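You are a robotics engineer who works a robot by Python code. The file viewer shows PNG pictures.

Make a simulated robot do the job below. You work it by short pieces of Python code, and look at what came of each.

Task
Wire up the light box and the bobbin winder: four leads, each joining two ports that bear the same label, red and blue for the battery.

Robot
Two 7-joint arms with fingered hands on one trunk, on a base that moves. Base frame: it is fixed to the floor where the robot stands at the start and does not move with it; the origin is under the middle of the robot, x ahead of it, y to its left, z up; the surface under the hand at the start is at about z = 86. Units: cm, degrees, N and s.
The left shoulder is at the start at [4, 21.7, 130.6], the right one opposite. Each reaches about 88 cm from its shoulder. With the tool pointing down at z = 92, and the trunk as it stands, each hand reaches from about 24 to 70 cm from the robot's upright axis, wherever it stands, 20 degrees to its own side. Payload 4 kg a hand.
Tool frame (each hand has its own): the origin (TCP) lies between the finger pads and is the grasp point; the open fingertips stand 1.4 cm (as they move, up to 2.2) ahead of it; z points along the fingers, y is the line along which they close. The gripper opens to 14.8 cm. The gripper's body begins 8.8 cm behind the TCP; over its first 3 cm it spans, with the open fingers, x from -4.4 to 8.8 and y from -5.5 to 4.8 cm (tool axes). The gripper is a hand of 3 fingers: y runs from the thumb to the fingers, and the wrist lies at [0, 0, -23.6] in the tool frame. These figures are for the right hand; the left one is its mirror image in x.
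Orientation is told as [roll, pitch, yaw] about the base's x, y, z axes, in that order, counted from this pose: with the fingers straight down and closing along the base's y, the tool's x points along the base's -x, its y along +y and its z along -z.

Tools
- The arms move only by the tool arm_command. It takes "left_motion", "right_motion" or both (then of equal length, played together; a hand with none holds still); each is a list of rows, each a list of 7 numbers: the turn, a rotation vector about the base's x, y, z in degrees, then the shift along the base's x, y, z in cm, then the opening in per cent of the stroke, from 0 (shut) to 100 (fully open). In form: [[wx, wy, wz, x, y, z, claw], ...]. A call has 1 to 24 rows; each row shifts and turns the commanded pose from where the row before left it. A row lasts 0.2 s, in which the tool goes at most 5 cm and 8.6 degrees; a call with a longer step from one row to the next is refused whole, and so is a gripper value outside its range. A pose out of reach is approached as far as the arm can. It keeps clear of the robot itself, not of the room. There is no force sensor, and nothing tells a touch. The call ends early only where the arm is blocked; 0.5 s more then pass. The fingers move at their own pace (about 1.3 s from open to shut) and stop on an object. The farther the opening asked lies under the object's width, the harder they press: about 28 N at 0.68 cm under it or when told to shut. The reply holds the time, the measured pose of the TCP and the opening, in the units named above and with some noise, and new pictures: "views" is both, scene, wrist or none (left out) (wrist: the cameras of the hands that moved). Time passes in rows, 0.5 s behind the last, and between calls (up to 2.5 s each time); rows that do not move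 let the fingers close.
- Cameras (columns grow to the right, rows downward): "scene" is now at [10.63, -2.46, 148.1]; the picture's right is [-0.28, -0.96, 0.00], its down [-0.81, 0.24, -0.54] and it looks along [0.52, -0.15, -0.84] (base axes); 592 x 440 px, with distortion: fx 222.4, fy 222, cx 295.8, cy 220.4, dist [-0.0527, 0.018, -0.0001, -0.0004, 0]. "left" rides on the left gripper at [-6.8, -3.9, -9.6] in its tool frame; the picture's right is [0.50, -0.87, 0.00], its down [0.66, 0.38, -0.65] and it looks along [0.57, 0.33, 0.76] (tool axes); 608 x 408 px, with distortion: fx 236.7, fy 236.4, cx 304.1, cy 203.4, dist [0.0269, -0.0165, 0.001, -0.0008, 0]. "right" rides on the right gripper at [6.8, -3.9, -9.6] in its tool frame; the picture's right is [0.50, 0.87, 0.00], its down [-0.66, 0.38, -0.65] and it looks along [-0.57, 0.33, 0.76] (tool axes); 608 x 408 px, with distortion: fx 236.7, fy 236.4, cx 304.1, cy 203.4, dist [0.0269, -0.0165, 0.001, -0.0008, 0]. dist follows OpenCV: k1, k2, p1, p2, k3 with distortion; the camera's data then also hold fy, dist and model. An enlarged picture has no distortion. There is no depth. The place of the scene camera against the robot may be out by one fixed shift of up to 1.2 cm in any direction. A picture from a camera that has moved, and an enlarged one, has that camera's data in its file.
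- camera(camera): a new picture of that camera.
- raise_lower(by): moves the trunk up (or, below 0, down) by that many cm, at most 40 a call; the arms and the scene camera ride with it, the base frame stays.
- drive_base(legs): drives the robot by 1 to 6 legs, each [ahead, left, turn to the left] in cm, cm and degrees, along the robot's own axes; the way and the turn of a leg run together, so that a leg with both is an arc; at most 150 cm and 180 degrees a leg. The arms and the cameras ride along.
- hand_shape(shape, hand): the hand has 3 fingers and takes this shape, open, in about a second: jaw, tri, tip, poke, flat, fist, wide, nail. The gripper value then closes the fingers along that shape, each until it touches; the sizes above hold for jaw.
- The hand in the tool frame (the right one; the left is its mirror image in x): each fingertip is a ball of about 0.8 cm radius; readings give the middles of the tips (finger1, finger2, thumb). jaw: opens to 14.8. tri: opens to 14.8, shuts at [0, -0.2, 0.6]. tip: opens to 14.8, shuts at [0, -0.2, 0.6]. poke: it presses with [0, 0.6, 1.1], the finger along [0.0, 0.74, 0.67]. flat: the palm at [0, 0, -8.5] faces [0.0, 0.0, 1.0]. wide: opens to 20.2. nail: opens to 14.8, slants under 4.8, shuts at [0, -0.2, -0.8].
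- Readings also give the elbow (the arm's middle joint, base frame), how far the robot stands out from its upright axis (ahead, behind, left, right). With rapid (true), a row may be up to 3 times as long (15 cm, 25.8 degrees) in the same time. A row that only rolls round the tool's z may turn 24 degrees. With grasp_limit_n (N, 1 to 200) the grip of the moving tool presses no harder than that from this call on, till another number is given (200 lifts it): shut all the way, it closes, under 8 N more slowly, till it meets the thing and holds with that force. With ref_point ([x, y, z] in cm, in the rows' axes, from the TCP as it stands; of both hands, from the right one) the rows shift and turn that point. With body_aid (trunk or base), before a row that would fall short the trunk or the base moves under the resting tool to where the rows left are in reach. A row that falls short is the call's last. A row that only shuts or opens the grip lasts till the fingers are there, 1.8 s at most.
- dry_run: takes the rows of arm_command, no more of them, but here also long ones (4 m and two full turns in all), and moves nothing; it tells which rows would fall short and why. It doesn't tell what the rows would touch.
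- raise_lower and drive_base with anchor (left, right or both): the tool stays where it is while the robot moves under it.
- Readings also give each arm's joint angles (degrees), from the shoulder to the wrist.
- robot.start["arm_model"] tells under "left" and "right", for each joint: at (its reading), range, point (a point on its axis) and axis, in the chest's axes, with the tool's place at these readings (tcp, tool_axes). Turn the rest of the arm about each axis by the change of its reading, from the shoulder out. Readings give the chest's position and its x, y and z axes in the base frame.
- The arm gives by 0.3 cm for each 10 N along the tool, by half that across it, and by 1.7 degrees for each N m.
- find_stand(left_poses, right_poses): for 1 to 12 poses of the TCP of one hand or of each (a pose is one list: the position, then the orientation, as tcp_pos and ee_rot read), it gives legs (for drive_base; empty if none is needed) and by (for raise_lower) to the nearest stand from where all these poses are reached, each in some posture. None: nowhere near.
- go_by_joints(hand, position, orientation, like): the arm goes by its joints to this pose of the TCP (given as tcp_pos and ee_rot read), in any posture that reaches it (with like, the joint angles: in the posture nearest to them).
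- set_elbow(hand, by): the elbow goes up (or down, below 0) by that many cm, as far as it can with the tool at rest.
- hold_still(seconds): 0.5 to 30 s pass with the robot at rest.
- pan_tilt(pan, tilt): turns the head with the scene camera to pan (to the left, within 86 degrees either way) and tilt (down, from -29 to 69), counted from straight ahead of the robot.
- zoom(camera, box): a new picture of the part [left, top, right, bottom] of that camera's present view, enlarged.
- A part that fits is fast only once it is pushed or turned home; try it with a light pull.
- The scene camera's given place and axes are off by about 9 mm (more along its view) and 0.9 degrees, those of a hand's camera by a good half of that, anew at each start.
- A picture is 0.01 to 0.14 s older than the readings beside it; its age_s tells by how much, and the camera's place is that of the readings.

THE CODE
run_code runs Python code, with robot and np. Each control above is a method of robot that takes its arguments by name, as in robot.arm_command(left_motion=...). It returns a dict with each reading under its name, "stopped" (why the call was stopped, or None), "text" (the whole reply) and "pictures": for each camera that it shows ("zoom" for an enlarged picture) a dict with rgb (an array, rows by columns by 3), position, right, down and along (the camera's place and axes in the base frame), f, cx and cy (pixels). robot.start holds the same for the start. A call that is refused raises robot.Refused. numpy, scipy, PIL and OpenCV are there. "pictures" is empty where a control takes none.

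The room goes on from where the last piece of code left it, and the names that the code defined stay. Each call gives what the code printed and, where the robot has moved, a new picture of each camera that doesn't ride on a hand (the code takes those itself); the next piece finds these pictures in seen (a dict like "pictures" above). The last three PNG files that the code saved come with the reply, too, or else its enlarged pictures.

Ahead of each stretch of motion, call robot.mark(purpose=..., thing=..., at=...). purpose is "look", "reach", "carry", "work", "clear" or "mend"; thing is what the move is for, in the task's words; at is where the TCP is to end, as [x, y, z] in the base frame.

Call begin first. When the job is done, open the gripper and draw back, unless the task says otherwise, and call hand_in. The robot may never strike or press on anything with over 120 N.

Request:
begin()

```text
The code runs in /workdir/runs/start0.
time_s: 0.0
left_tcp_pos: [53.13, 11.25, 112.88]
left_ee_rot: [0.1, -0.1, 0.2]
left_grip_width: 14.77
left_shape: jaw
left_fingertips: [[-7.05, 4.13, 0.52], [7.14, 4.15, 0.66], [0.02, -8.16, 0.59]]
left_joint angles: [100.7, 26.0, -95.6, 90.5, -115.1, 108.0, -60.6]
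left_elbow: [37.63, 35.01, 136.32]
right_tcp_pos: [40.59, -31.94, 118.61]
right_ee_rot: [0.1, 0.0, 0.0]
right_grip_width: 14.8
right_shape: jaw
right_fingertips: [[7.13, 4.11, 0.61], [-7.13, 4.08, 0.65], [0.06, -8.22, 0.64]]
right_joint angles: [-26.3, 137.0, 21.5, 117.5, -76.2, 72.6, 108.6]
right_elbow: [18.48, -45.89, 153.9]
trunk travel left (down, up): [-47.5, 3.1]
robot x, y, heading: [-0.07, -0.19, 0.1]
stands out: [62.5, 27.6, 41.7, 53.9]
chest position: [0.65, -0.12, 130.4]
chest axes: [[1.0, 0.0, -0.0044], [0.0, 1.0, 0.0008], [0.0044, -0.0008, 1.0]]
head pan, tilt: [-16.3, 57.2]
at 0 s; pictures: scene
```

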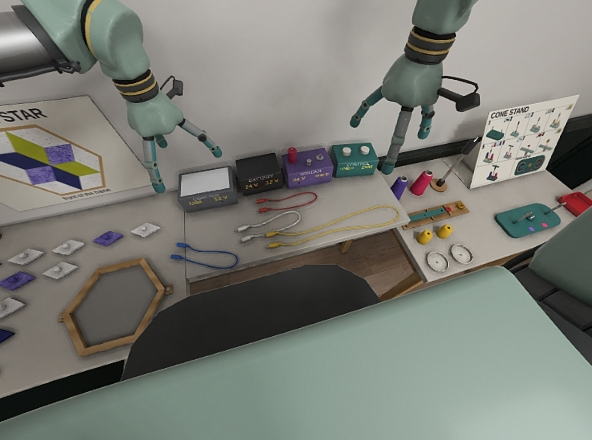

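```python
import numpy as np, cv2, json
from PIL import Image
print({k:v for k,v in robot.start.items() if k not in('pictures','text')})
p=robot.start['pictures']['scene']
print({k:v for k,v in p.items() if k!='rgb'})
def save(p,n,s=1):
    im=Image.fromarray(p['rgb'])
    if s!=1: im=im.resize((int(im.width*s),int(im.height*s)),Image.LANCZOS)
    im.save(n)
z1=robot.zoom(camera='scene',box=[160,120,420,300])['pictures']['zoom']
z2=robot.zoom(camera='scene',box=[170,140,290,225])['pictures']['zoom']
z3=robot.zoom(camera='scene',box=[270,125,390,210])['pictures']['zoom']
for i,z in enumerate([z1,z2,z3]):
    print({k:v for k,v in z.items() if k!='rgb'},z['rgb'].shape); save(z,f'z{i}.png')
```

```text
{'stopped': None, 'time_s': 0.0, 'left_tcp_pos': [53.13, 11.25, 112.88], 'left_ee_rot': [0.1, -0.1, 0.2], 'left_grip_width': 14.77, 'left_shape': 'jaw', 'left_fingertips': [[-7.05, 4.13, 0.52], [7.14, 4.15, 0.66], [0.02, -8.16, 0.59]], 'left_joint angles': [100.7, 26.0, -95.6, 90.5, -115.1, 108.0, -60.6], 'left_elbow': [37.63, 35.01, 136.32], 'right_tcp_pos': [40.59, -31.94, 118.61], 'right_ee_rot': [0.1, 0.0, 0.0], 'right_grip_width': 14.8, 'right_shape': 'jaw', 'right_fingertips': [[7.13, 4.11, 0.61], [-7.13, 4.08, 0.65], [0.06, -8.22, 0.64]], 'right_joint angles': [-26.3, 137.0, 21.5, 117.5, -76.2, 72.6, 108.6], 'right_elbow': [18.48, -45.89, 153.9], 'trunk travel left (down, up)': [-47.5, 3.1], 'robot x, y, heading': [-0.07, -0.19, 0.1], 'stands out': [62.5, 27.6, 41.7, 53.9], 'chest position': [0.65, -0.12, 130.4], 'chest axes': [[1.0, 0.0, -0.0044], [0.0, 1.0, 0.0008], [0.0044, -0.0008, 1.0]], 'head pan, tilt': [-16.3, 57.2], 'arm_model': {'left': {'at': [100.74, 26.03, -95.63, 90.45, -115.14, 107.99, -60.58], 'range': [[-66.0, 170.0], [-23.0, 147.0], [-147.0, 147.0],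 [2.0, 144.0], [-164.0, 164.0], [-164.0, 164.0], [-172.0, 172.0]], 'point': [[3.43, 14.75, 0.09], [3.43, 21.76, 0.08], [13.1, 26.57, 1.95], [36.99, 35.11, 6.29], [43.57, 28.42, 6.68], [51.89, 11.47, 6.42], [51.94, 11.46, 0.92]], 'axis': [[0.0, -1.0, 0.0008], [-0.1906, 0.0008, 0.9817], [-0.8821, -0.439, -0.1709], [0.1474, 0.0873, -0.9852], [-0.4404, 0.8977, 0.0136], [0.4197, 0.7554, 0.5032], [-0.0091, 0.0011, 1.0]], 'slides': [False, False, False, False, False, False, False], 'tcp': [52.1, 11.44, -17.15], 'tool_axes': [[-1.0, -0.0014, -0.0091], [-0.0014, 1.0, -0.0011], [0.0091, -0.0011, -1.0]]}, 'right': {'at': [-26.3, 137.03, 21.47, 117.5, -76.22, 72.65, 108.62], 'range': [[-66.0, 170.0], [-23.0, 147.0], [-147.0, 147.0], [2.0, 144.0], [-164.0, 164.0], [-164.0, 164.0], [-172.0, 172.0]], 'point': [[3.43, -14.53, 0.11], [3.43, -21.55, 0.12], [6.95, -29.01, 7.32], [18.01, -45.62, 23.59], [26.31, -42.16, 20.93], [39.36, -31.73, 12.1], [39.4, -31.73, 6.6]], 'axis': [[0.0, -1.0, 0.0008], [-0.8984, 0.0004, 0.4391], [0.3213, -0.6811, 0.658], [-0.0504, 0.6815, 0.7301], [0.6904, 0.552, -0.4676], [-0.272, 0.8207, -0.5024], [0.0088, 0.0002, -1.0]], 'slides': [False, False, False, False, False, False, False], 'tcp': [39.56, -31.73, -11.47], 'tool_axes': [[-1.0, 0.0001, -0.0088], [0.0001, 1.0, 0.0002], [0.0088, 0.0002, -1.0]]}}}
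{'position': array([ 10.63,  -2.46, 148.1 ]), 'right': array([-2.808e-01, -9.598e-01,  4.000e-04]), 'down': array([-0.8092,  0.2365, -0.5378]), 'along': array([ 0.5161, -0.1514, -0.843 ]), 'f': 222.4, 'cx': 295.8, 'cy': 220.4, 'fy': 222.0, 'dist': array([-0.0527,  0.018 , -0.0001, -0.0004,  0.    ]), 'model': 'radial', 'age_s': 0.081}
{'position': array([ 10.63,  -2.46, 148.1 ]), 'right': array([-2.808e-01, -9.598e-01,  4.000e-04]), 'down': array([-0.8092,  0.2365, -0.5378]), 'along': array([ 0.5161, -0.1514, -0.843 ]), 'f': 494.3, 'cx': 309.1, 'cy': 245.9, 'age_s': 0.081} (444, 592, 3)
{'position': array([ 10.63,  -2.46, 148.1 ]), 'right': array([-2.808e-01, -9.598e-01,  4.000e-04]), 'down': array([-0.8092,  0.2365, -0.5378]), 'along': array([ 0.5161, -0.1514, -0.843 ]), 'f': 1074.4, 'cx': 619.8, 'cy': 409.2, 'age_s': 0.081} (444, 592, 3)
{'position': array([ 10.63,  -2.46, 148.1 ]), 'right': array([-2.808e-01, -9.598e-01,  4.000e-04]), 'down': array([-0.8092,  0.2365, -0.5378]), 'along': array([ 0.5161, -0.1514, -0.843 ]), 'f': 1079.6, 'cx': 126.4, 'cy': 483.2, 'age_s': 0.081} (444, 592, 3)
at 0 s; pictures: z0.png, z1.png, z2.png
```

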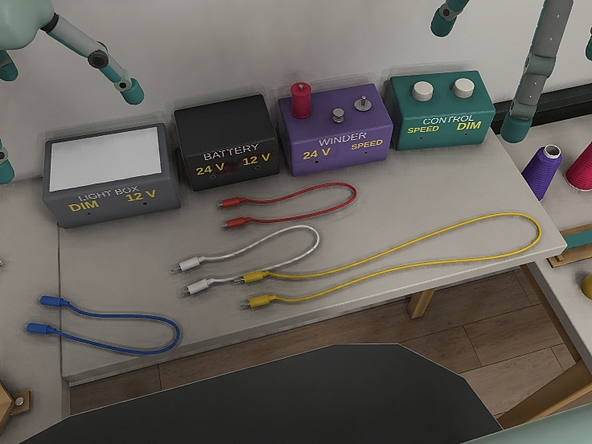

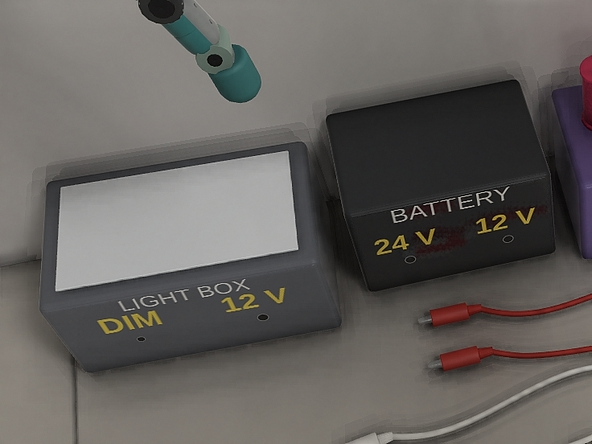

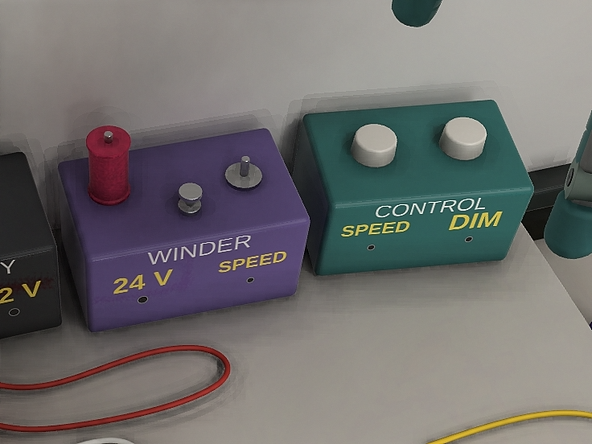

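```python
Z={}
for n,b in dict(red=[245,185,295,222],wy=[228,213,298,265],blue=[165,232,215,269]).items():
    z=robot.zoom(camera='scene',box=b)['pictures']['zoom']; Z[n]=z; save(z,f'{n}.png',1.5); print(n,{k:v for k,v in z.items() if k in('f','cx','cy')},z['rgb'].shape)
```

```text
red {'f': 2626.8, 'cx': 601.8, 'cy': 422.8} (444, 592, 3)
wy {'f': 1870.1, 'cx': 573.6, 'cy': 64.0} (444, 592, 3)
blue {'f': 2537.7, 'cx': 1519.6, 'cy': -128.1} (444, 592, 3)
at 0 s; pictures: red.png, wy.png, blue.png
```

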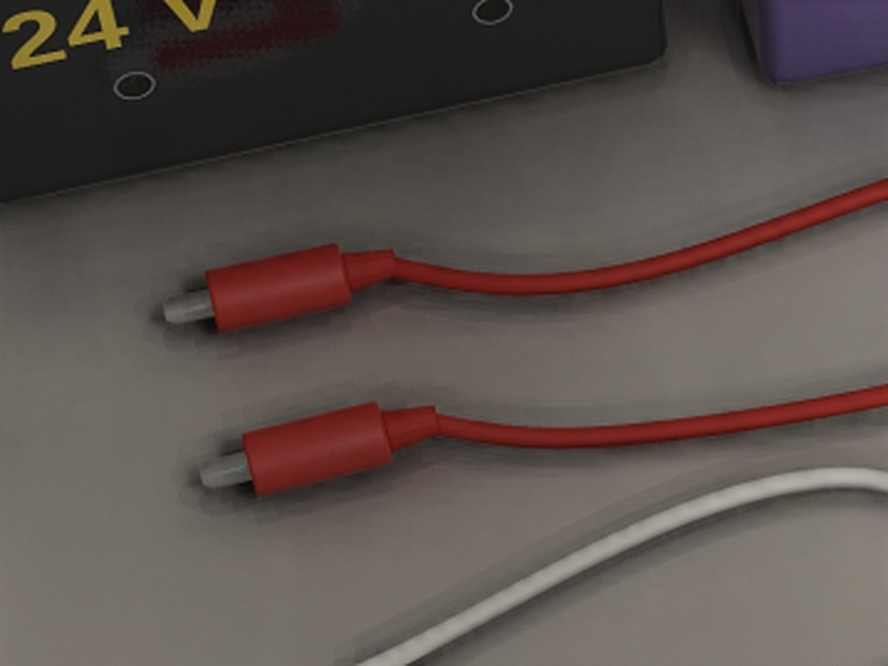

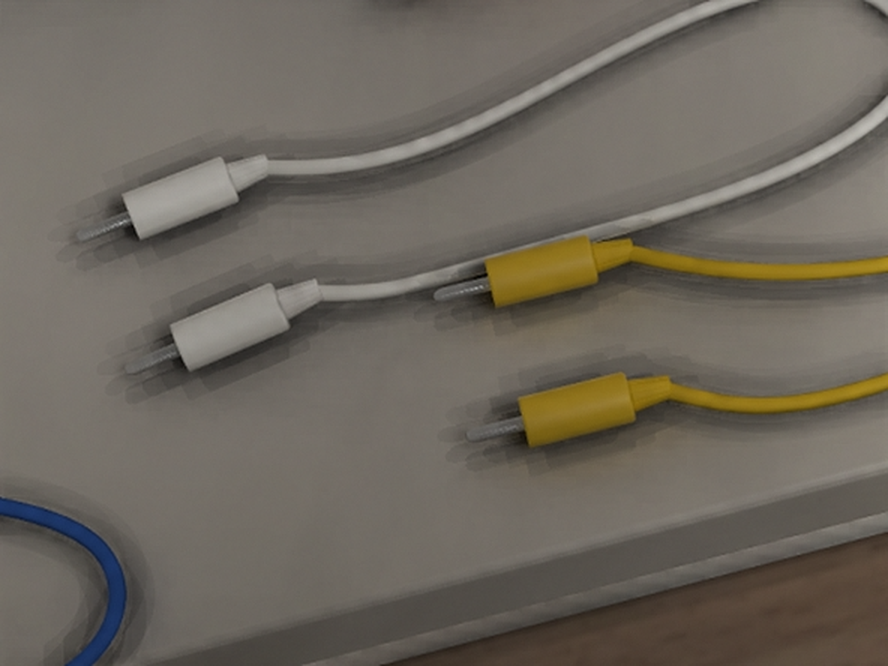

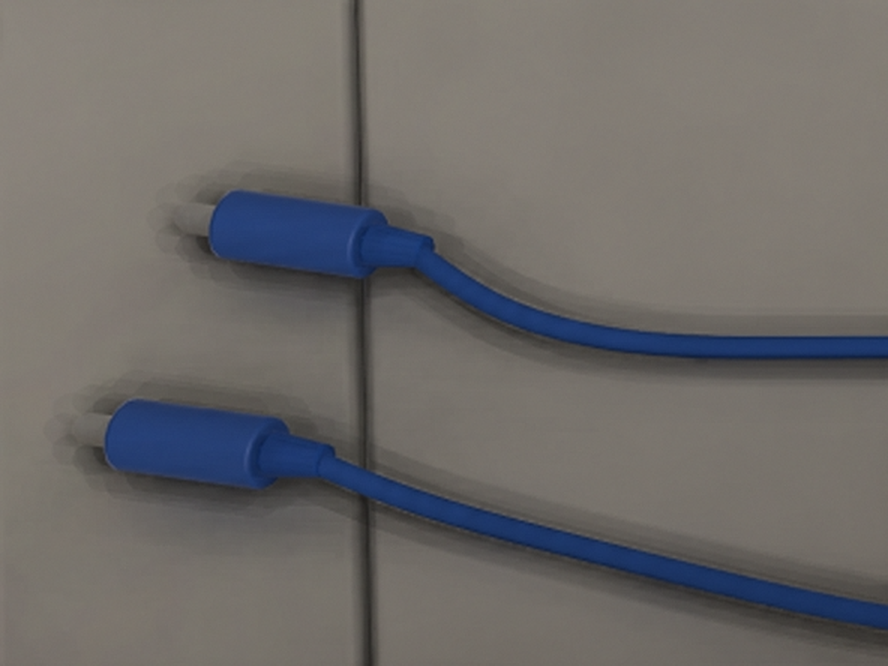

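```python
L0=robot.camera(camera='left')['pictures']['left']; R0=robot.camera(camera='right')['pictures']['right']
for p in (L0,R0): print({k:v for k,v in p.items() if k!='rgb'})
save(L0,'L0.png',1.6); save(R0,'R0.png',1.6)
S0=robot.camera(camera='scene')['pictures']['scene']; save(S0,'S0.png',2)
```

```text
{'position': array([ 59.86,   7.47, 122.42]), 'right': array([-0.4984, -0.8669, -0.0009]), 'down': array([-0.656 ,  0.3765,  0.6542]), 'along': array([-0.5668,  0.3267, -0.7564]), 'f': 236.7, 'cx': 304.1, 'cy': 203.4, 'fy': 236.4, 'dist': array([ 0.0269, -0.0165,  0.001 , -0.0008,  0.    ]), 'model': 'radial', 'age_s': 0.092}
{'position': array([ 33.91, -35.95, 128.24]), 'right': array([-0.5001,  0.866 ,  0.0022]), 'down': array([0.6543, 0.3762, 0.656 ]), 'along': array([ 0.5672,  0.3296, -0.7548]), 'f': 236.7, 'cx': 304.1, 'cy': 203.4, 'fy': 236.4, 'dist': array([ 0.0269, -0.0165,  0.001 , -0.0008,  0.    ]), 'model': 'radial', 'age_s': 0.103}
at 0 s; pictures: L0.png, R0.png, S0.png
```

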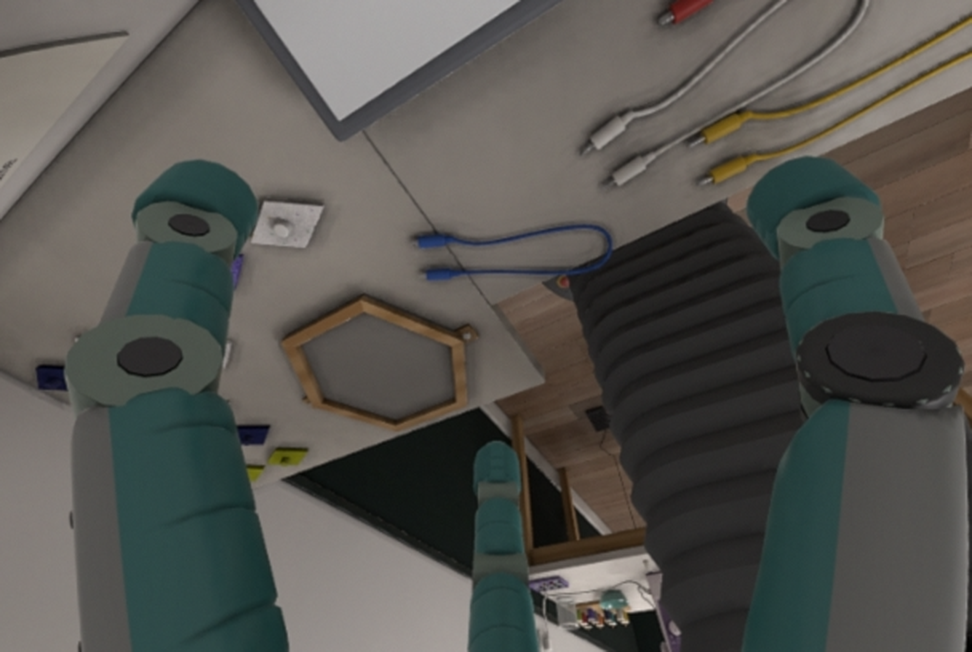

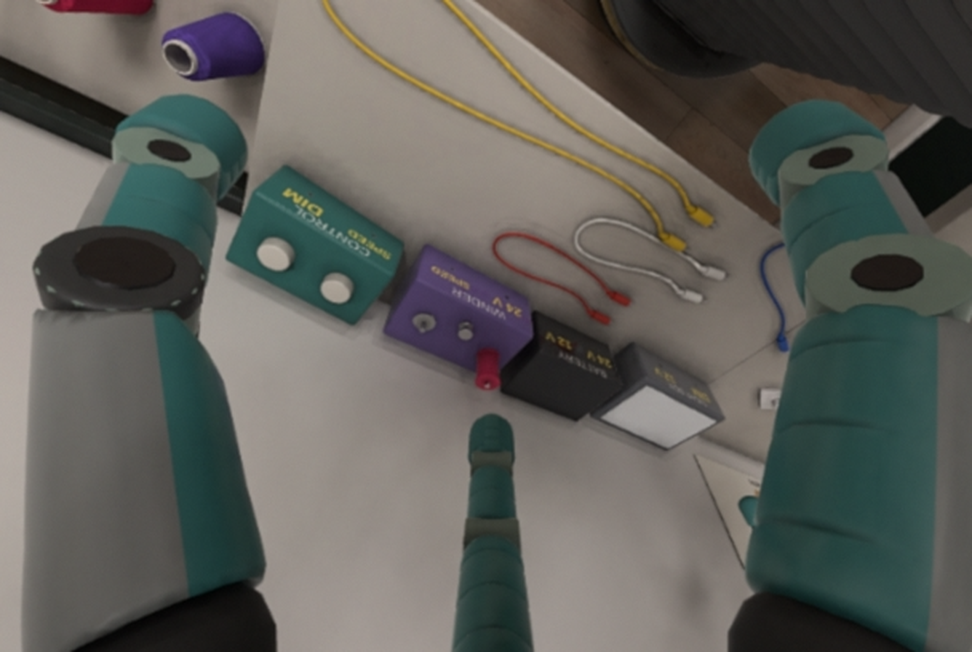

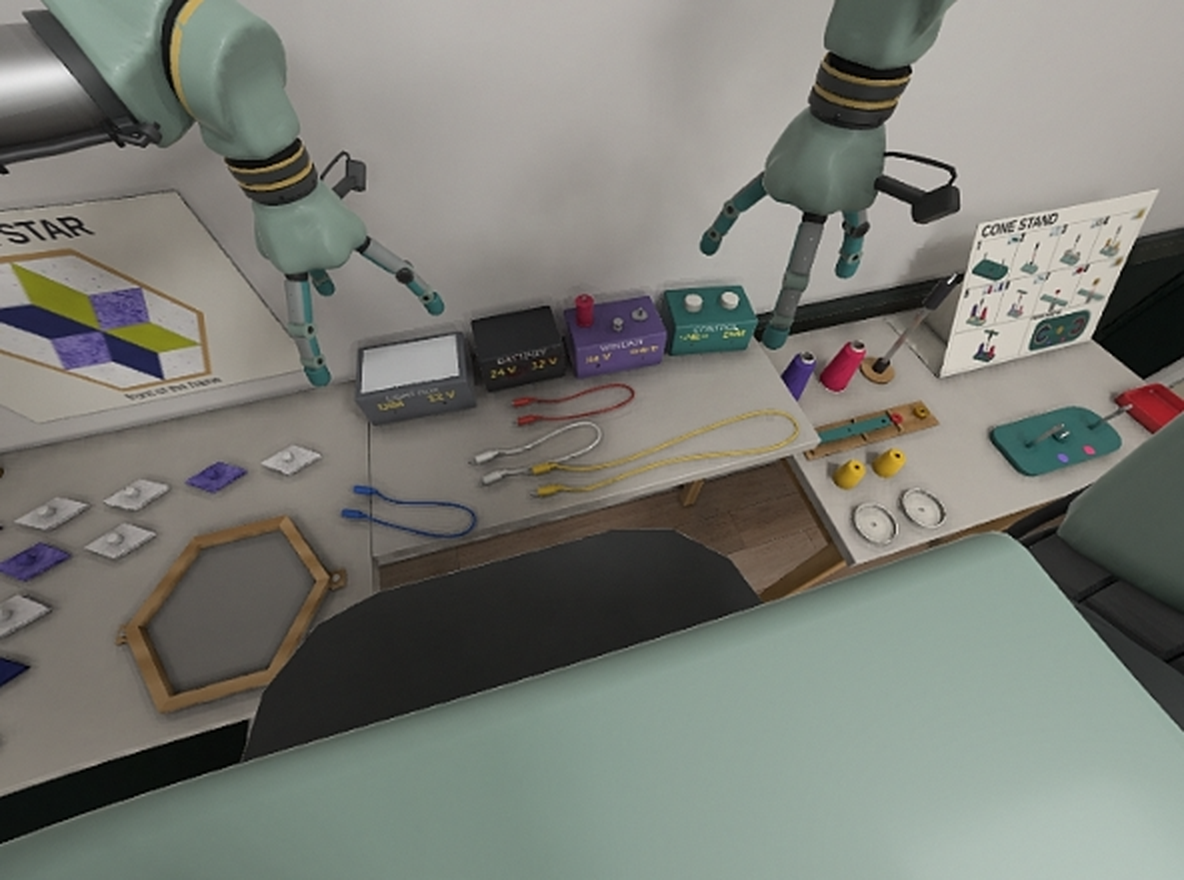

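```python
def KD(p):
    K=np.array([[p['f'],0,p['cx']],[0,p.get('fy',p['f']),p['cy']],[0,0,1.]])
    return K,np.array(p.get('dist',np.zeros(5)),float)
def Rc(p):
    M=np.array([p['right'],p['down'],p['along']],float)
    u,s,vt=np.linalg.svd(M); return u@vt
def ray(p,uv):
    K,D=KD(p)
    n=cv2.undistortPointsIter(np.array([[uv]],float),K,D,None,None,(3,50,1e-9))[0,0]
    d=Rc(p).T@np.array([n[0],n[1],1.]); return np.array(p['position'],float),d/np.linalg.norm(d)
def proj(p,X):
    K,D=KD(p); X=np.atleast_2d(np.array(X,float))
    Y=(X-p['position'])@Rc(p).T
    return cv2.projectPoints(Y.reshape(-1,1,3),np.zeros(3),np.zeros(3),K,D)[0].reshape(-1,2)
def onz(p,uv,z):
    o,d=ray(p,uv); return o+d*(z-o[2])/d[2]
def onx(p,uv,x):
    o,d=ray(p,uv); return o+d*(x-o[0])/d[0]
def tri(obs):
    A=np.zeros((3,3));b=np.zeros(3);rs=[]
    for p,uv in obs:
        o,d=ray(p,uv); M=np.eye(3)-np.outer(d,d); A+=M;b+=M@o; rs.append((o,M))
    X=np.linalg.solve(A,b); return X,[round(float(np.linalg.norm(M@(X-o))),2) for o,M in rs]
def ortho(p,z,x0,x1,y0,y1,s=12):
    xs=np.arange(x1,x0,-1/s); ys=np.arange(y1,y0,-1/s)
    X,Y=np.meshgrid(xs,ys,indexing='ij')
    P=np.stack([X,Y,np.full_like(X,z)],-1).reshape(-1,3)
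    uv=proj(p,P).reshape(len(xs),len(ys),2).astype(np.float32)
    return cv2.remap(p['rgb'],uv[...,0],uv[...,1],cv2.INTER_CUBIC)
def grid(im,x0,x1,y0,y1,s,step=5):
    im=im.copy()
    for x in range(int(np.ceil(x0/step)*step),int(x1)+1,step):
        v=int((x1-x)*s); cv2.line(im,(0,v),(12,v),(255,255,0),1); cv2.putText(im,str(x),(14,v+4),0,0.4,(255,255,0),1)
        for y in range(int(np.ceil(y0/step)*step),int(y1)+1,step): cv2.circle(im,(int((y1-y)*s),v),1,(0,255,255),-1)
    for y in range(int(np.ceil(y0/step)*step),int(y1)+1,step):
        u=int((y1-y)*s); cv2.putText(im,str(y),(u-8,12),0,0.4,(255,255,0),1)
    return im
# triangulate some features
pts={'yellow2 body':[(S0,(546/2,491/2)),(L0,(729/1.6,169/1.6)),(R0,(701/1.6,216/1.6))],
'white1 body':[(S0,(486/2,456/2)),(L0,(607/1.6,133/1.6)),(R0,(692/1.6,296/1.6))],
'white2 body':[(S0,(493/2,477/2)),(L0,(630/1.6,171/1.6)),(R0,(713/1.6,272/1.6))],
'blue1':[(S0,(363/2,490/2)),(L0,(431/1.6,241/1.6)),(R0,(783/1.6,343/1.6))],
'red2':[(S0,(526/2,420/2)),(L0,(688/1.6,9/1.6)),(R0,(620/1.6,299/1.6))]}
for k,v in pts.items(): print(k,*tri(v), tri(v[1:]))
ZA=robot.zoom(camera='scene',box=[160,125,420,320])['pictures']['zoom']
o=grid(ortho(ZA,86.3,25,72,-48,28,14),25,72,-48,28,14); Image.fromarray(o).save('o.png')
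```

```text
yellow2 body [39.29727772 -4.93250527 88.25012811] [1.42, 0.24, 1.42] (array([38.43453166, -5.38168088, 87.23466538]), [0.37, 0.37])
white1 body [47.50306542  3.07831943 88.4194099 ] [1.36, 0.11, 1.42] (array([46.78599239,  3.13307952, 87.02599818]), [0.33, 0.33])
white2 body [43.58582479  2.42418777 88.40933742] [1.41, 0.06, 1.42] (array([42.7571219 ,  2.30619683, 87.12035865]), [0.27, 0.27])
blue1 [46.7202323  21.48719523 88.49533496] [1.43, 0.12, 1.4] (array([45.97454283, 22.18674389, 86.8151733 ]), [0.18, 0.18])
red2 [52.53260298 -4.35982149 88.17210696] [1.46, 0.22, 1.36] (array([51.92755611, -4.59597075, 86.86654368]), [0.16, 0.16])
at 0 s; pictures: o.png
```

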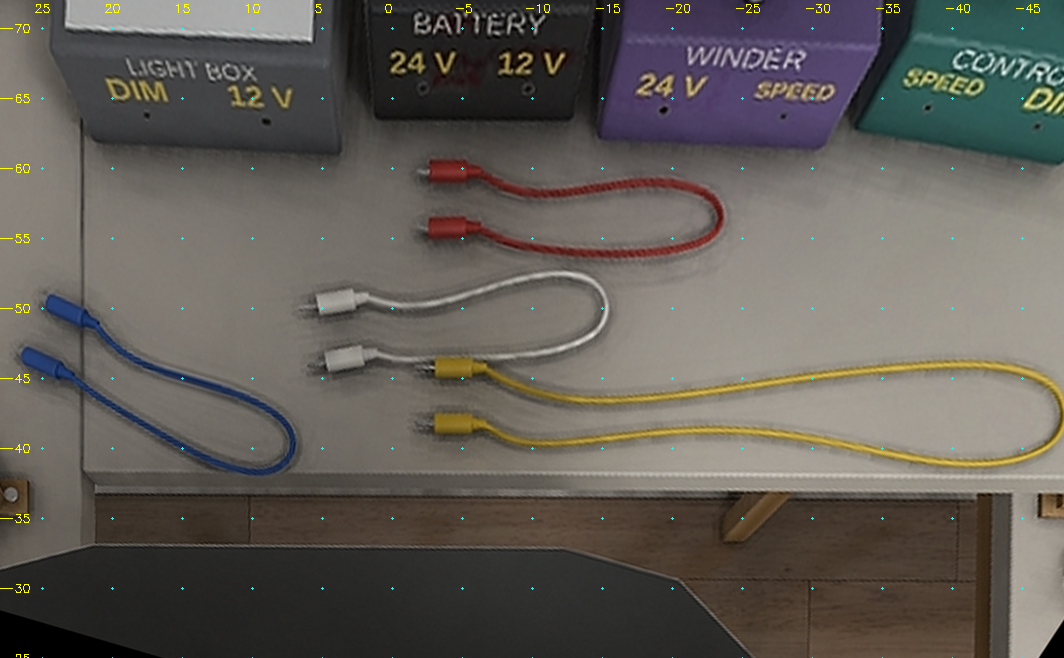

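```python
ZH={}
ZH['sl']=robot.zoom(camera='scene',box=[100,70,260,200])['pictures']['zoom']
ZH['sr']=robot.zoom(camera='scene',box=[330,50,500,190])['pictures']['zoom']
ZH['rb']=robot.zoom(camera='right',box=[130,90,470,300])['pictures']['zoom']
for k,z in ZH.items(): save(z,k+'.png',1.8); print(k,z['rgb'].shape)
```

```text
sl (444, 592, 3)
sr (444, 592, 3)
rb (410, 608, 3)
at 0 s; pictures: sl.png, sr.png, rb.png
```

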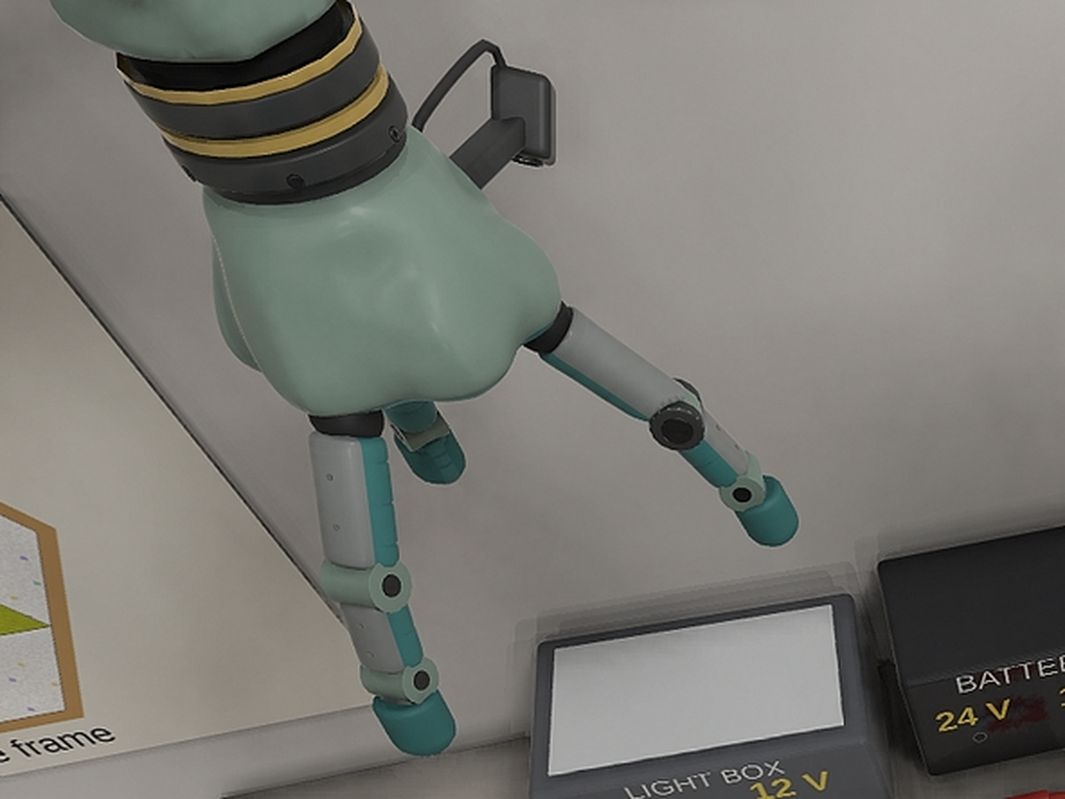

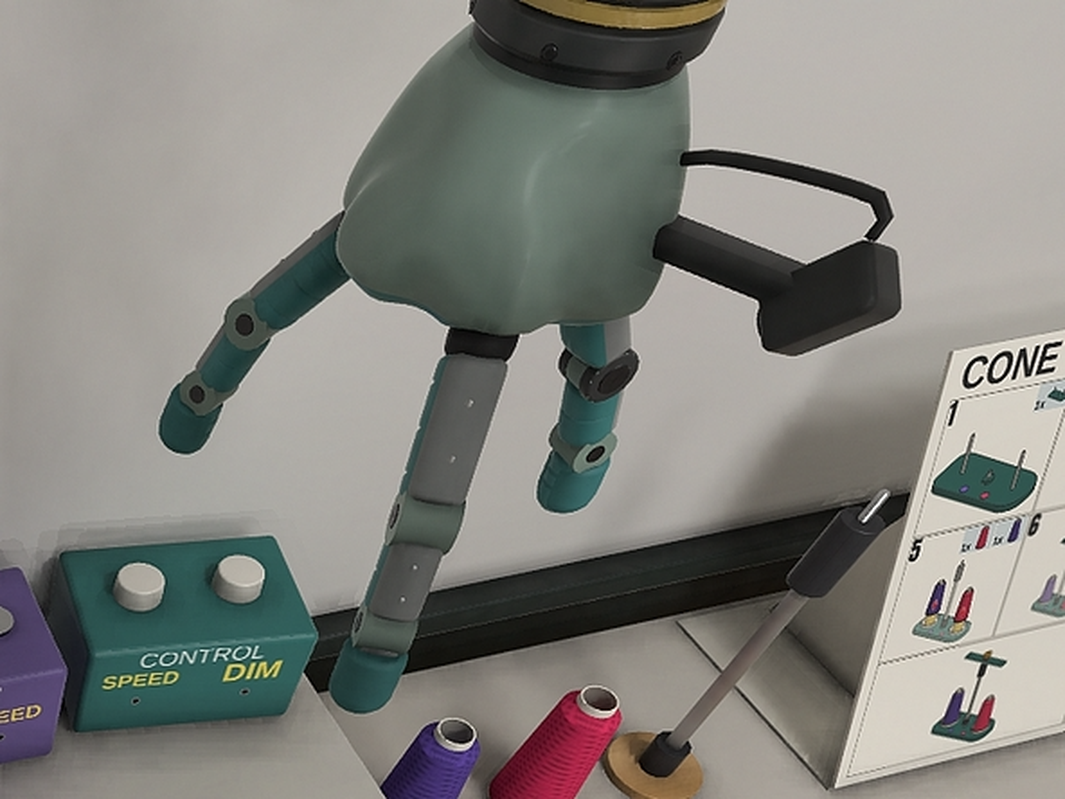

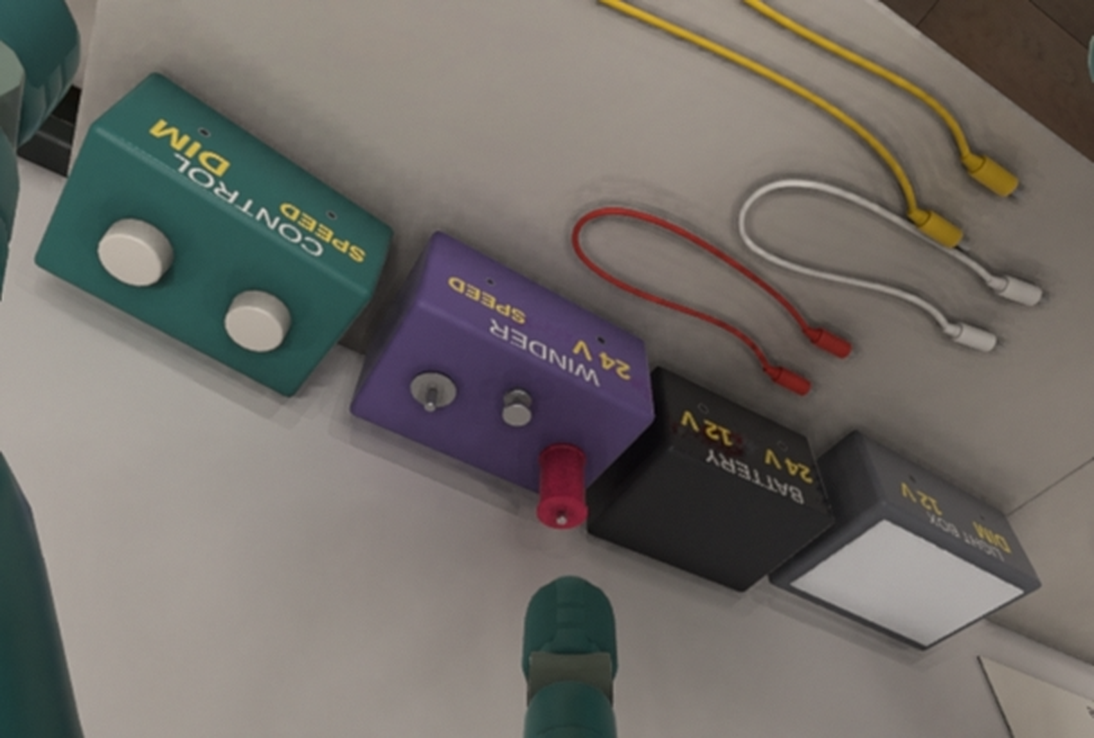

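```python
from scipy.spatial.transform import Rotation as Rot
from scipy.optimize import least_squares
R00=np.diag([-1.,1,-1])
def Rtool(rpy): return Rot.from_euler('xyz',rpy,degrees=True).as_matrix()@R00
def rpy(R): return Rot.from_matrix(R@R00.T).as_euler('xyz',degrees=True)
def us(u,v,s): return ((u+.5)/s-.5,(v+.5)/s-.5)
def corr(p,e):
    q=dict(p); R=Rc(p); q['position']=np.array(p['position'])+R.T@e[:3]
    R2=Rot.from_rotvec(np.radians(e[3:6])).as_matrix().T@R
    q['right'],q['down'],q['along']=R2; return q
rb=ZH['rb']
O=[] # (name,cam,pic,uv,sigma_px)
def add(n,c,p,u,v,s=1,sg=1.): O.append((n,c,p,us(u,v,s),sg))
for n,(u,v) in dict(LD=(141.5,339),L12=(263,317),B24=(410,259.5),B12=(508,239),pBL=(62,187),pBR=(289,151),pFR=(298,249),pFL=(55,291)).items(): add(n,'s',z2,u,v)
for n,(u,v) in dict(W24=(143,299.5),WS=(250,280),CS=(371,247),CD=(469,239.5),kS=(375,138),kD=(465,132),bob=(108,134)).items(): add(n,'s',z3,u,v)
for n,(u,v) in dict(CD=(205,132),CS=(332,214),WS=(490,281),W24=(602,340),B12=(703,408),B24=(782,445),L12=(913,480),LD=(978,510),kD=(131,253),kS=(254,322),pFR=(886,520),pFL=(1023,591),pBL=(927,646),pBR=(790,583),bob=(561,521),r1=(789,380),r2=(831,342),w1=(973,337),w2=(1019,291),y1=(940,229),y2=(995,177)).items(): add(n,'r',rb,u,v,1.8,0.8)
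for n,(u,v) in dict(pFL=(341,122),y2=(729,169),w1=(607,133),w2=(630,171),b1=(431,241),b2=(440,274),y1=(722,128),r2=(688,9)).items(): add(n,'l',L0,u,v,1.6,0.8)
add('b1','r',R0,783,343,1.6,1.5)
add('r1','s',Z['red'],279,287,1.5,2); add('r2','s',Z['red'],318,448,1.5,2)
for n,(u,v) in dict(w1=(181,197),w2=(230,326),y1=(542,271),y2=(577,409)).items(): add(n,'s',Z['wy'],u,v,1.5,2)
add('b1','s',Z['blue'],298,233,1.5,2); add('b2','s',Z['blue'],197,443,1.5,2)
st=robot.start; known={}
for h in ('left','right'):
    for i,t in enumerate(st[h+'_fingertips']): known[h[0]+'f%d'%i]=np.array(st[h+'_tcp_pos'])+Rtool(st[h+'_ee_rot'])@t
print(known)
add('lf2','s',ZH['sl'],771,518,1.8,2.5); add('lf1','s',ZH['sl'],420,722,1.8,2.5); add('lf0','s',ZH['sl'],441,459,1.8,2.5)
add('rf1','s',ZH['sr'],185,427,1.8,2.5); add('rf0','s',ZH['sr'],366,679,1.8,2.5); add('rf2','s',ZH['sr'],566,487,1.8,2.5)
names=sorted({o[0] for o in O}-set(known))
X0=[]
for n in names:
    X0.append(tri([(o[2],o[3]) for o in O if o[0]==n])[0])
def res(x):
    E={'s':x[0:6],'l':x[6:12],'r':x[12:18]}; P=dict(zip(names,x[18:].reshape(-1,3))); P.update(known)
    r=[]
    for n,c,p,uv,sg in O: r+=list((proj(corr(p,E[c]),P[n])[0]-uv)/sg)
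    r+=list(x[0:3]/1.0)+list(x[3:6]/0.7)+list(x[6:9]/.3)+list(x[9:12]/.35)+list(x[12:15]/.3)+list(x[15:18]/.35)
    zs=[P[k][2] for k in ('r1','r2','w1','w2','y1','y2','b1','b2')]; r+=list((np.array(zs)-np.mean(zs))/0.05)
    return np.array(r)
s=least_squares(res,np.r_[np.zeros(18),np.ravel(X0)],loss='soft_l1')
np.set_printoptions(precision=2,suppress=True,linewidth=150)
print(s.x[:18].reshape(3,6)); P=dict(zip(names,s.x[18:].reshape(-1,3)))
for n in names: print(n,P[n])
rr=res(s.x)
print([(o[0],o[1],np.round(rr[2*i:2*i+2],1)) for i,o in enumerate(O) if np.abs(rr[2*i:2*i+2]).max()>1.5])
E={'scene':s.x[0:6],'left':s.x[6:12],'right':s.x[12:18]}
```

```text
{'lf0': array([ 60.16642176,  15.40548829, 112.37951434]), 'lf1': array([ 45.97670344,  15.37620107, 112.21478347]), 'lf2': array([ 53.13953482,   3.09102575, 112.27572503]), 'rf0': array([ 33.46      , -27.82894161, 118.00717423]), 'rf1': array([ 47.72      , -27.85887175, 117.96712193]), 'rf2': array([ 40.53      , -40.15887047, 117.95565438])}
[[ 1.57  0.98  0.25 -0.71 -0.41 -0.52]
 [ 0.05 -0.07  0.32  0.07 -0.32  0.27]
 [ 0.08  0.39  0.57 -0.5  -0.11 -0.93]]
B12 [59.85 -9.65 89.47]
B24 [59.83 -2.7  89.49]
CD [ 57.91 -43.49  89.18]
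CS [ 59.02 -36.19  89.28]
L12 [57.38  7.59 89.77]
LD [58.06 15.62 89.26]
W24 [ 58.49 -18.65  89.53]
WS [ 58.39 -26.61  89.27]
b1 [46.39 21.73 87.29]
b2 [42.79 23.37 87.3 ]
bob [ 64.6  -17.9   99.31]
kD [ 62.99 -44.02  94.66]
kS [ 64.04 -37.48  94.75]
pBL [67.9  18.43 94.51]
pBR [67.47  3.56 94.2 ]
pFL [59.17 19.01 94.25]
pFR [58.42  3.97 94.35]
r1 [56.14 -4.5  87.28]
r2 [52.22 -4.44 87.29]
w1 [47.15  3.15 87.29]
w2 [43.22  2.53 87.33]
y1 [42.73 -5.04 87.3 ]
y2 [38.88 -5.03 87.31]
[('LD', 'r', array([-0.2,  4.1])), ('kS', 'r', array([-0.2,  2. ])), ('r1', 'r', array([1.7, 0.5])), ('r2', 'l', array([ 1.1, -2.9])), ('lf1', 's', array([1.7, 0.1]))]
at 0 s; pictures: none, as the robot has not moved
```

```python
UT={'f1':np.array([np.cos(np.pi/6),.5,0]),'th':np.array([0,-1.,0])}
def Rpen(psi,th,top='f1',roll=0):
    a=np.array([np.cos(np.radians(psi)),np.sin(np.radians(psi)),0]); t=np.radians(th); zz=np.array([0,0,1.])
    z=a*np.sin(t)-zz*np.cos(t); u=a*np.cos(t)+zz*np.sin(t)
    B=np.c_[u,np.cross(z,u),z]; ut=UT[top]; T=np.c_[ut,np.cross([0,0,1.],ut),[0,0,1.]]
    return Rot.from_rotvec(a*np.radians(roll)).as_matrix()@B@T.T
def pinch_t(rho,top='f1'): return -UT[top]*rho/2+np.array([0,0,.6])
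def pen(Pp,psi,th=60,rho=1.75,top='f1'):
    R=Rpen(psi,th,top); return np.array(Pp,float)-R@pinch_t(rho,top),R
def row(p0,R0_,p1,R1,g): return list(np.degrees(Rot.from_matrix(R1@R0_.T).as_rotvec()))+list(p1-p0)+[g]
cur=(np.array(st['right_tcp_pos']),Rtool(st['right_ee_rot']))
for top in ('f1','th'):
    seq=[pen([47,-6,97],90,60,top=top),pen([47.15,2.5,87.4],90,60,top=top),pen([47.15,0,93],90,60,top=top),pen([52,-36,93],0,60,top=top),pen([57,-36.2,89.3],-8,60,top=top),pen([50,-30,95],0,60,top=top),pen([43,-5,93],90,60,top=top),pen([43,-5,87.4],90,60,top=top),pen([50,15,93],0,60,top=top),pen([56,15.6,89.3],-4,60,top=top),pen([44,20,93],65,60,top=top),pen([44,20,87.4],110,60,top=top)]
    rows=[];c=cur
    for q in seq: rows.append([float(v) for v in row(*c,*q,20)]); c=q
    print(top,[np.round(rpy(q[1])) for q in seq[:4]])
    print(robot.dry_run(right_motion=rows)['text'])
```

```text
f1 [array([ 41.,  49., -41.]), array([ 41.,  49., -41.]), array([ 41.,  49., -41.]), array([  41.,   49., -131.])]
right hand would fall short: row 1, 2, 3, 4, 5, 6, 7, 8, 9, 10, 11, 12 (row 1: joint 1, 2 at its end (1 is at the shoulder); short by 8.1 cm and 20.0 degrees; another posture of the arm reaches the last pose; with body_aid the robot looks for a place from which the rows are in reach)
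right fingertips at the last pose, as now bent (base frame): [[42.3, 24.4, 95.3], [51.1, 21.0, 84.7], [37.7, 16.2, 84.7]]
th [array([-60.,   0., 180.]), array([-60.,   0., 180.]), array([-60.,   0., 180.]), array([-60.,   0.,  90.])]
right hand would fall short: row 1, 2, 3, 4, 5, 6, 7, 8, 9, 10, 11, 12 (row 1: joint 1, 5 at its end (1 is at the shoulder); short by 13.0 cm and 69.0 degrees; another posture of the arm reaches the last pose; with body_aid the robot looks for a place from which the rows are in reach)
right fingertips at the last pose, as now bent (base frame): [[51.1, 21.0, 84.7], [37.7, 16.2, 84.7], [42.3, 24.4, 95.3]]
at 0 s; pictures: scene
```

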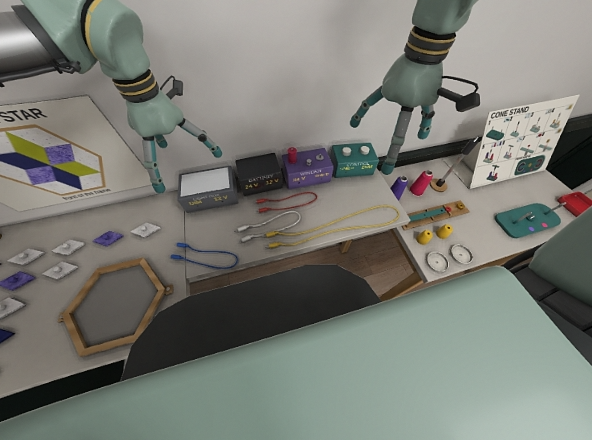

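```python
AM=st['arm_model']
chest=np.array(st['chest position']); CA=np.array(st['chest axes']).T
def fk(q,h='right',ch=None,full=False):
    m=AM[h]; R=np.eye(3); t=np.zeros(3); pts=[];axs=[]
    for i in range(7):
        a=np.array(m['axis'][i]); a=a/np.linalg.norm(a); p=np.array(m['point'][i])
        pts.append(R@p+t); axs.append(R@a)
        Ri=Rot.from_rotvec(a*np.radians(q[i]-m['at'][i])).as_matrix()
        t=R@(p-Ri@p)+t; R=R@Ri
    ch=chest if ch is None else ch
    P_=CA@(R@m['tcp']+t)+ch; Rt=CA@R@np.array(m['tool_axes']).T
    if full: return P_,Rt,np.array(pts)@CA.T+ch,np.array(axs)@CA.T
    return P_,Rt
print(fk(st['right_joint angles']))
def ik(p,R,q0,h='right',ch=None,it=60,cen=0.0):
    rg=np.array(AM[h]['range']); q=np.array(q0,float); mid=rg.mean(1); half=(rg[:,1]-rg[:,0])/2
    for k in range(it):
        P_,Rt,pts,axs=fk(q,h,ch,True)
        e=np.r_[p-P_,20*Rot.from_matrix(R@Rt.T).as_rotvec()]
        J=np.r_[np.cross(axs,P_-pts).T,20*axs.T]
        Ji=J.T@np.linalg.inv(J@J.T+1.0*np.eye(6))
        dq=np.degrees(Ji@e)
        if cen and k<it-8: dq+=(np.eye(7)-np.linalg.pinv(J)@J)@(-cen*((q-mid)/half)**3*20)
        m=np.abs(dq).max()
        if m>20: dq*=20/m
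        q=np.clip(q+dq,rg[:,0],rg[:,1])
        if not cen and np.linalg.norm(e)<0.02: break
    return q,np.linalg.norm(e),pts[3]
rng=np.random.default_rng(0)
rg=np.array(AM['right']['range'])
for top in ('f1','th'):
    p,R=pen([47,-4,95],90,60,top=top); sols=[]
    for k in range(40):
        q,e,el=ik(p,R,rng.uniform(rg[:,0],rg[:,1]),cen=0.5,it=50)
        if e<0.1 and not any(np.abs(q-s_[0]).max()<25 for s_ in sols): sols.append((q,el))
    print(top)
    for q,el in sols: print(np.round(q),np.round(el))
```

```text
(array([ 40.18, -31.82, 118.74]), array([[-1.  , -0.  ,  0.01],
       [-0.  ,  1.  ,  0.  ],
       [-0.01,  0.  , -1.  ]]))
f1
[  93.  -22.  144.   94.  -34. -117.  -69.] [ 39. -10. 130.]
[  93.   30. -143.   94. -135.  -34.  -77.] [ 37. -38. 130.]
[ 44.  39. -61.  94. 123. -59.  12.] [ 26. -43. 110.]
[ 28.  26. -29.  94. 114. -89.  26.] [ 22. -36. 102.]
[  84.   38. -125.   94.   -6.   29.  116.] [ 34. -42. 125.]
[  31.   30.  -36.   94. -112.   82.  156.] [ 23. -38. 104.]
[ 67.  43. -98.  94. -52.  36. 149.] [ 31. -44. 119.]
[  23.    8.   -4.   94.  113. -122.   38.] [ 21. -26.  98.]
th
[  94.   29. -145.   94. -132.  -35.   41.] [ 37. -38. 130.]
[ 45.  39. -62.  94. 123. -59. 132.] [ 26. -43. 110.]
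[ 42.  39. -58.  94. -91.  62. -79.] [ 26. -42. 109.]
[  94.  -21.  145.   94.  -35. -116.   50.] [ 39. -10. 130.]
[ 59.  43. -85.  94. -66.  43. -84.] [ 29. -44. 116.]
[  23.    6.   -2.   94.  113. -126.  159.] [ 21. -25.  98.]
at 0 s; pictures: none, as the robot has not moved
```

```python
from scipy.spatial.transform import Slerp
def interp(A,B,n):
    rv=Rot.from_matrix(B[1]@A[1].T).as_rotvec()
    return [(A[0]+(B[0]-A[0])*t,Rot.from_rotvec(rv*t).as_matrix()@A[1]) for t in np.linspace(0,1,n+1)[1:]]
def job(top):
    f=lambda P_,ps:pen(P_,ps,60,top=top)
    return [('pre',f([47,-4,95],90)),('w1',f([47.15,2.5,87.4],90)),('CS',f([57,-36.2,89.3],-8)),('w2',f([45,-2,87.4],105)),('WS',f([56.4,-26.6,89.3],0)),('y1',f([42.7,-5.7,87.4],90)),('LD',f([56,15.6,89.3],-4)),('y2',f([38.9,-5.7,87.4],90)),('CD',f([56,-43.3,89.3],-8)),('r1',f([56,-5.2,87.4],70)),('W24',f([56.4,-18.6,89.3],0)),('b1',f([46.2,21.1,87.4],65)),('B12',f([57.8,-9.6,89.3],0)),('b2',f([44,19,87.4],110)),('L12',f([55.4,7.6,89.3],-4))]
for top,q0 in [('f1',[44,39,-61,94,123,-59,12]),('f1',[31,30,-36,94,-112,82,156]),('th',[42,39,-58,94,-91,62,-79]),('th',[45,39,-62,94,123,-59,132])]:
    print(top,q0); J=job(top); c=J[0][1]; q=np.array(q0,float)
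    for n,t in J:
        em=0
        for s_ in interp(c,t,6):
            q,e,el=ik(*s_,q,cen=0.15,it=14); em=max(em,e)
        c=t; print('  ',n,np.round(q),np.round(el),round(em,2))
```

```text
f1 [44, 39, -61, 94, 123, -59, 12]
   pre [ 40.  37. -54.  94. 120. -65.  16.] [ 25. -42. 108.] 0.0
   w1 [ 34.  24. -51.  82. 111. -65.   9.] [ 25. -34. 103.] 0.0
   CS [  4.  21.  -0. 104.  22. -57.  92.] [  9. -35.  97.] 0.0
   w2 [ 41.  28. -59.  74. 132. -79.  -4.] [ 27. -36. 106.] 0.0
   WS [  4.  19. -10. 109.  18. -59.  96.] [  9. -33.  96.] 0.0
   y1 [ 36.  41. -64.  92. 124. -52.  -2.] [ 22. -44. 108.] 0.0
   LD [ 19. -23. -41.  67. -35. -73. 140.] [ 17.  -6. 100.] 4.77
   y2 [ 44.  47. -82. 100. 127. -36.  -9.] [ 23. -46. 111.] 0.0
   CD [  56.   65. -100.  100.  148.   51.  -20.] [ 19. -54. 120.] 0.0
   r1 [ 50.  35. -80.  77. 129. -30.  -4.] [ 29. -40. 111.] 0.0
   W24 [  66.   38. -115.  109.  145.   86.  -32.] [ 31. -42. 117.] 0.0
   b1 [  64.    5. -115.   87.  162.   30.  -40.] [ 37. -22. 114.] 0.0
   B12 [ 51.  27. -92. 103. 143.  91. -52.] [ 30. -36. 109.] 0.0
   b2 [ 60.   3. -97.  56. 153. -53. -20.] [ 36. -20. 112.] 0.0
   L12 [  63.   -3. -112.   85.  150.  109.  -42.] [ 36. -17. 113.] 0.0
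f1 [31, 30, -36, 94, -112, 82, 156]
   pre [  33.   32.  -41.   94. -107.   77.  158.] [ 24. -39. 105.] 0.0
   w1 [  33.   24.  -49.   82. -105.   66.  154.] [ 25. -34. 103.] 0.0
   CS [  17.  -15.   43.  106. -164.   71.  172.] [ 16. -14.  97.] 9.37
   w2 [  30.   17.  -30.   74. -124.  103.  125.] [ 24. -31. 101.] 2.75
   WS [  11.  -20.   34.  111. -164.   71.  172.] [ 13. -11.  97.] 9.94
   y1 [  15.   19.  -16.   92. -131.   99.  138.] [ 16. -33.  98.] 4.56
   LD [   3.  -23.   19.  108. -164.   32.  164.] [ 9. -8. 97.] 38.81
   y2 [   9.   22.  -17.  100. -129.   95.  142.] [ 12. -34.  97.] 17.55
   CD [  16.   -5.   44.  101. -164.   73.  172.] [ 16. -21.  96.] 6.12
   r1 [  23.    8.   -7.   77. -141.   88.  146.] [ 21. -26.  98.] 2.47
   W24 [   8.  -23.   28.  113. -164.   64.  172.] [12. -9. 97.] 9.84
   b1 [  10.  -17.  -25.   87. -164.   67.  172.] [ 13. -10.  97.] 8.7
   B12 [   8.  -23.   23.  109. -164.   55.  172.] [11. -8. 97.] 12.47
   b2 [  38.   -6.  -42.   56. -127.   89.  132.] [ 28. -16. 103.] 8.12
   L12 [   1.  -23.   18.  109. -164.   38.  172.] [ 8. -8. 97.] 27.1
th [42, 39, -58, 94, -91, 62, -79]
   pre [ 45.  40. -62.  94. -88.  58. -80.] [ 26. -43. 110.] 0.0
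   w1 [ 43.  29. -68.  82. -87.  51. -84.] [ 28. -37. 107.] 0.0
   CS [   3.   24.   -2.  108. -164.   60.    5.] [  9. -36.  97.] 12.06
   w2 [  43.   29.  -63.   74.  -88.   76. -109.] [ 28. -37. 107.] 0.76
   WS [   4.   22.  -11.  114. -164.   64.    4.] [  9. -35.  97.] 14.39
   y1 [ 30.  38. -53.  92. -93.  61. -89.] [ 21. -43. 105.] 3.99
   LD [  79.  -23. -143.   68. -164.   88.  111.] [ 36.  -6. 122.] 22.07
   y2 [  91.  -23. -147.  144. -164.  125.  172.] [ 37.  -6. 129.] 45.76
   CD [  95.   48. -147.  116. -164.   74.  123.] [ 30. -48. 131.] 39.8
   r1 [  74.   31. -124.   77. -140.  -22.   44.] [ 35. -38. 120.] 29.89
   W24 [  22.   37.  -47.  124. -164.   83.   36.] [ 17. -41. 102.] 24.65
   b1 [  92.  -23. -147.  105. -164.   64.  136.] [ 37.  -6. 129.] 26.34
   B12 [  95.   -9. -147.  107. -164.   85.  142.] [ 40. -14. 131.] 21.3
   b2 [  74.   -4. -132.   56. -156.  -47.   71.] [ 38. -17. 119.] 29.39
   L12 [  87.  -23. -147.   85. -164.   89.  125.] [ 37.  -6. 126.] 19.88
th [45, 39, -62, 94, 123, -59, 132]
   pre [ 45.  40. -62.  94. 123. -58. 132.] [ 26. -43. 110.] 0.0
   w1 [ 40.  28. -63.  82. 117. -55. 125.] [ 27. -36. 106.] 0.0
   CS [ 11.  -6.  30. 104.  32. -65. 169.] [ 14. -19.  95.] 0.26
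   w2 [  29.   16.  -27.   74.  119. -106.  130.] [ 24. -30. 101.] 0.0
   WS [  7. -11.  21. 109.  31. -66. 170.] [ 11. -16.  95.] 0.0
   y1 [ 15.  21. -19.  92. 110. -94. 137.] [ 16. -34.  98.] 0.0
   LD [  5. -23.  -2.  88. -55. -49. 172.] [10. -7. 97.] 38.6
   y2 [ 12.  28. -25. 100. 109. -85. 136.] [ 13. -38.  99.] 17.0
   CD [ 10.   5.  31. 100.  42. -65. 170.] [ 13. -26.  95.] 0.0
   r1 [ 23.   8.  -7.  77.  91. -88. 138.] [ 21. -26.  98.] 0.0
   W24 [  6. -23.  18. 109.  19. -61. 166.] [10. -8. 97.] 0.07
   b1 [  8. -21. -20.  87.  48. -71. 146.] [12. -8. 97.] 0.08
   B12 [  5. -23.   8. 103.   1. -53. 172.] [10. -8. 97.] 5.3
   b2 [ 36.  -8. -34.  56. 101. -95. 125.] [ 27. -15. 103.] 0.0
   L12 [  1. -23.   0.  96. -41. -43. 172.] [ 8. -7. 97.] 28.08
at 0 s; pictures: none, as the robot has not moved
```

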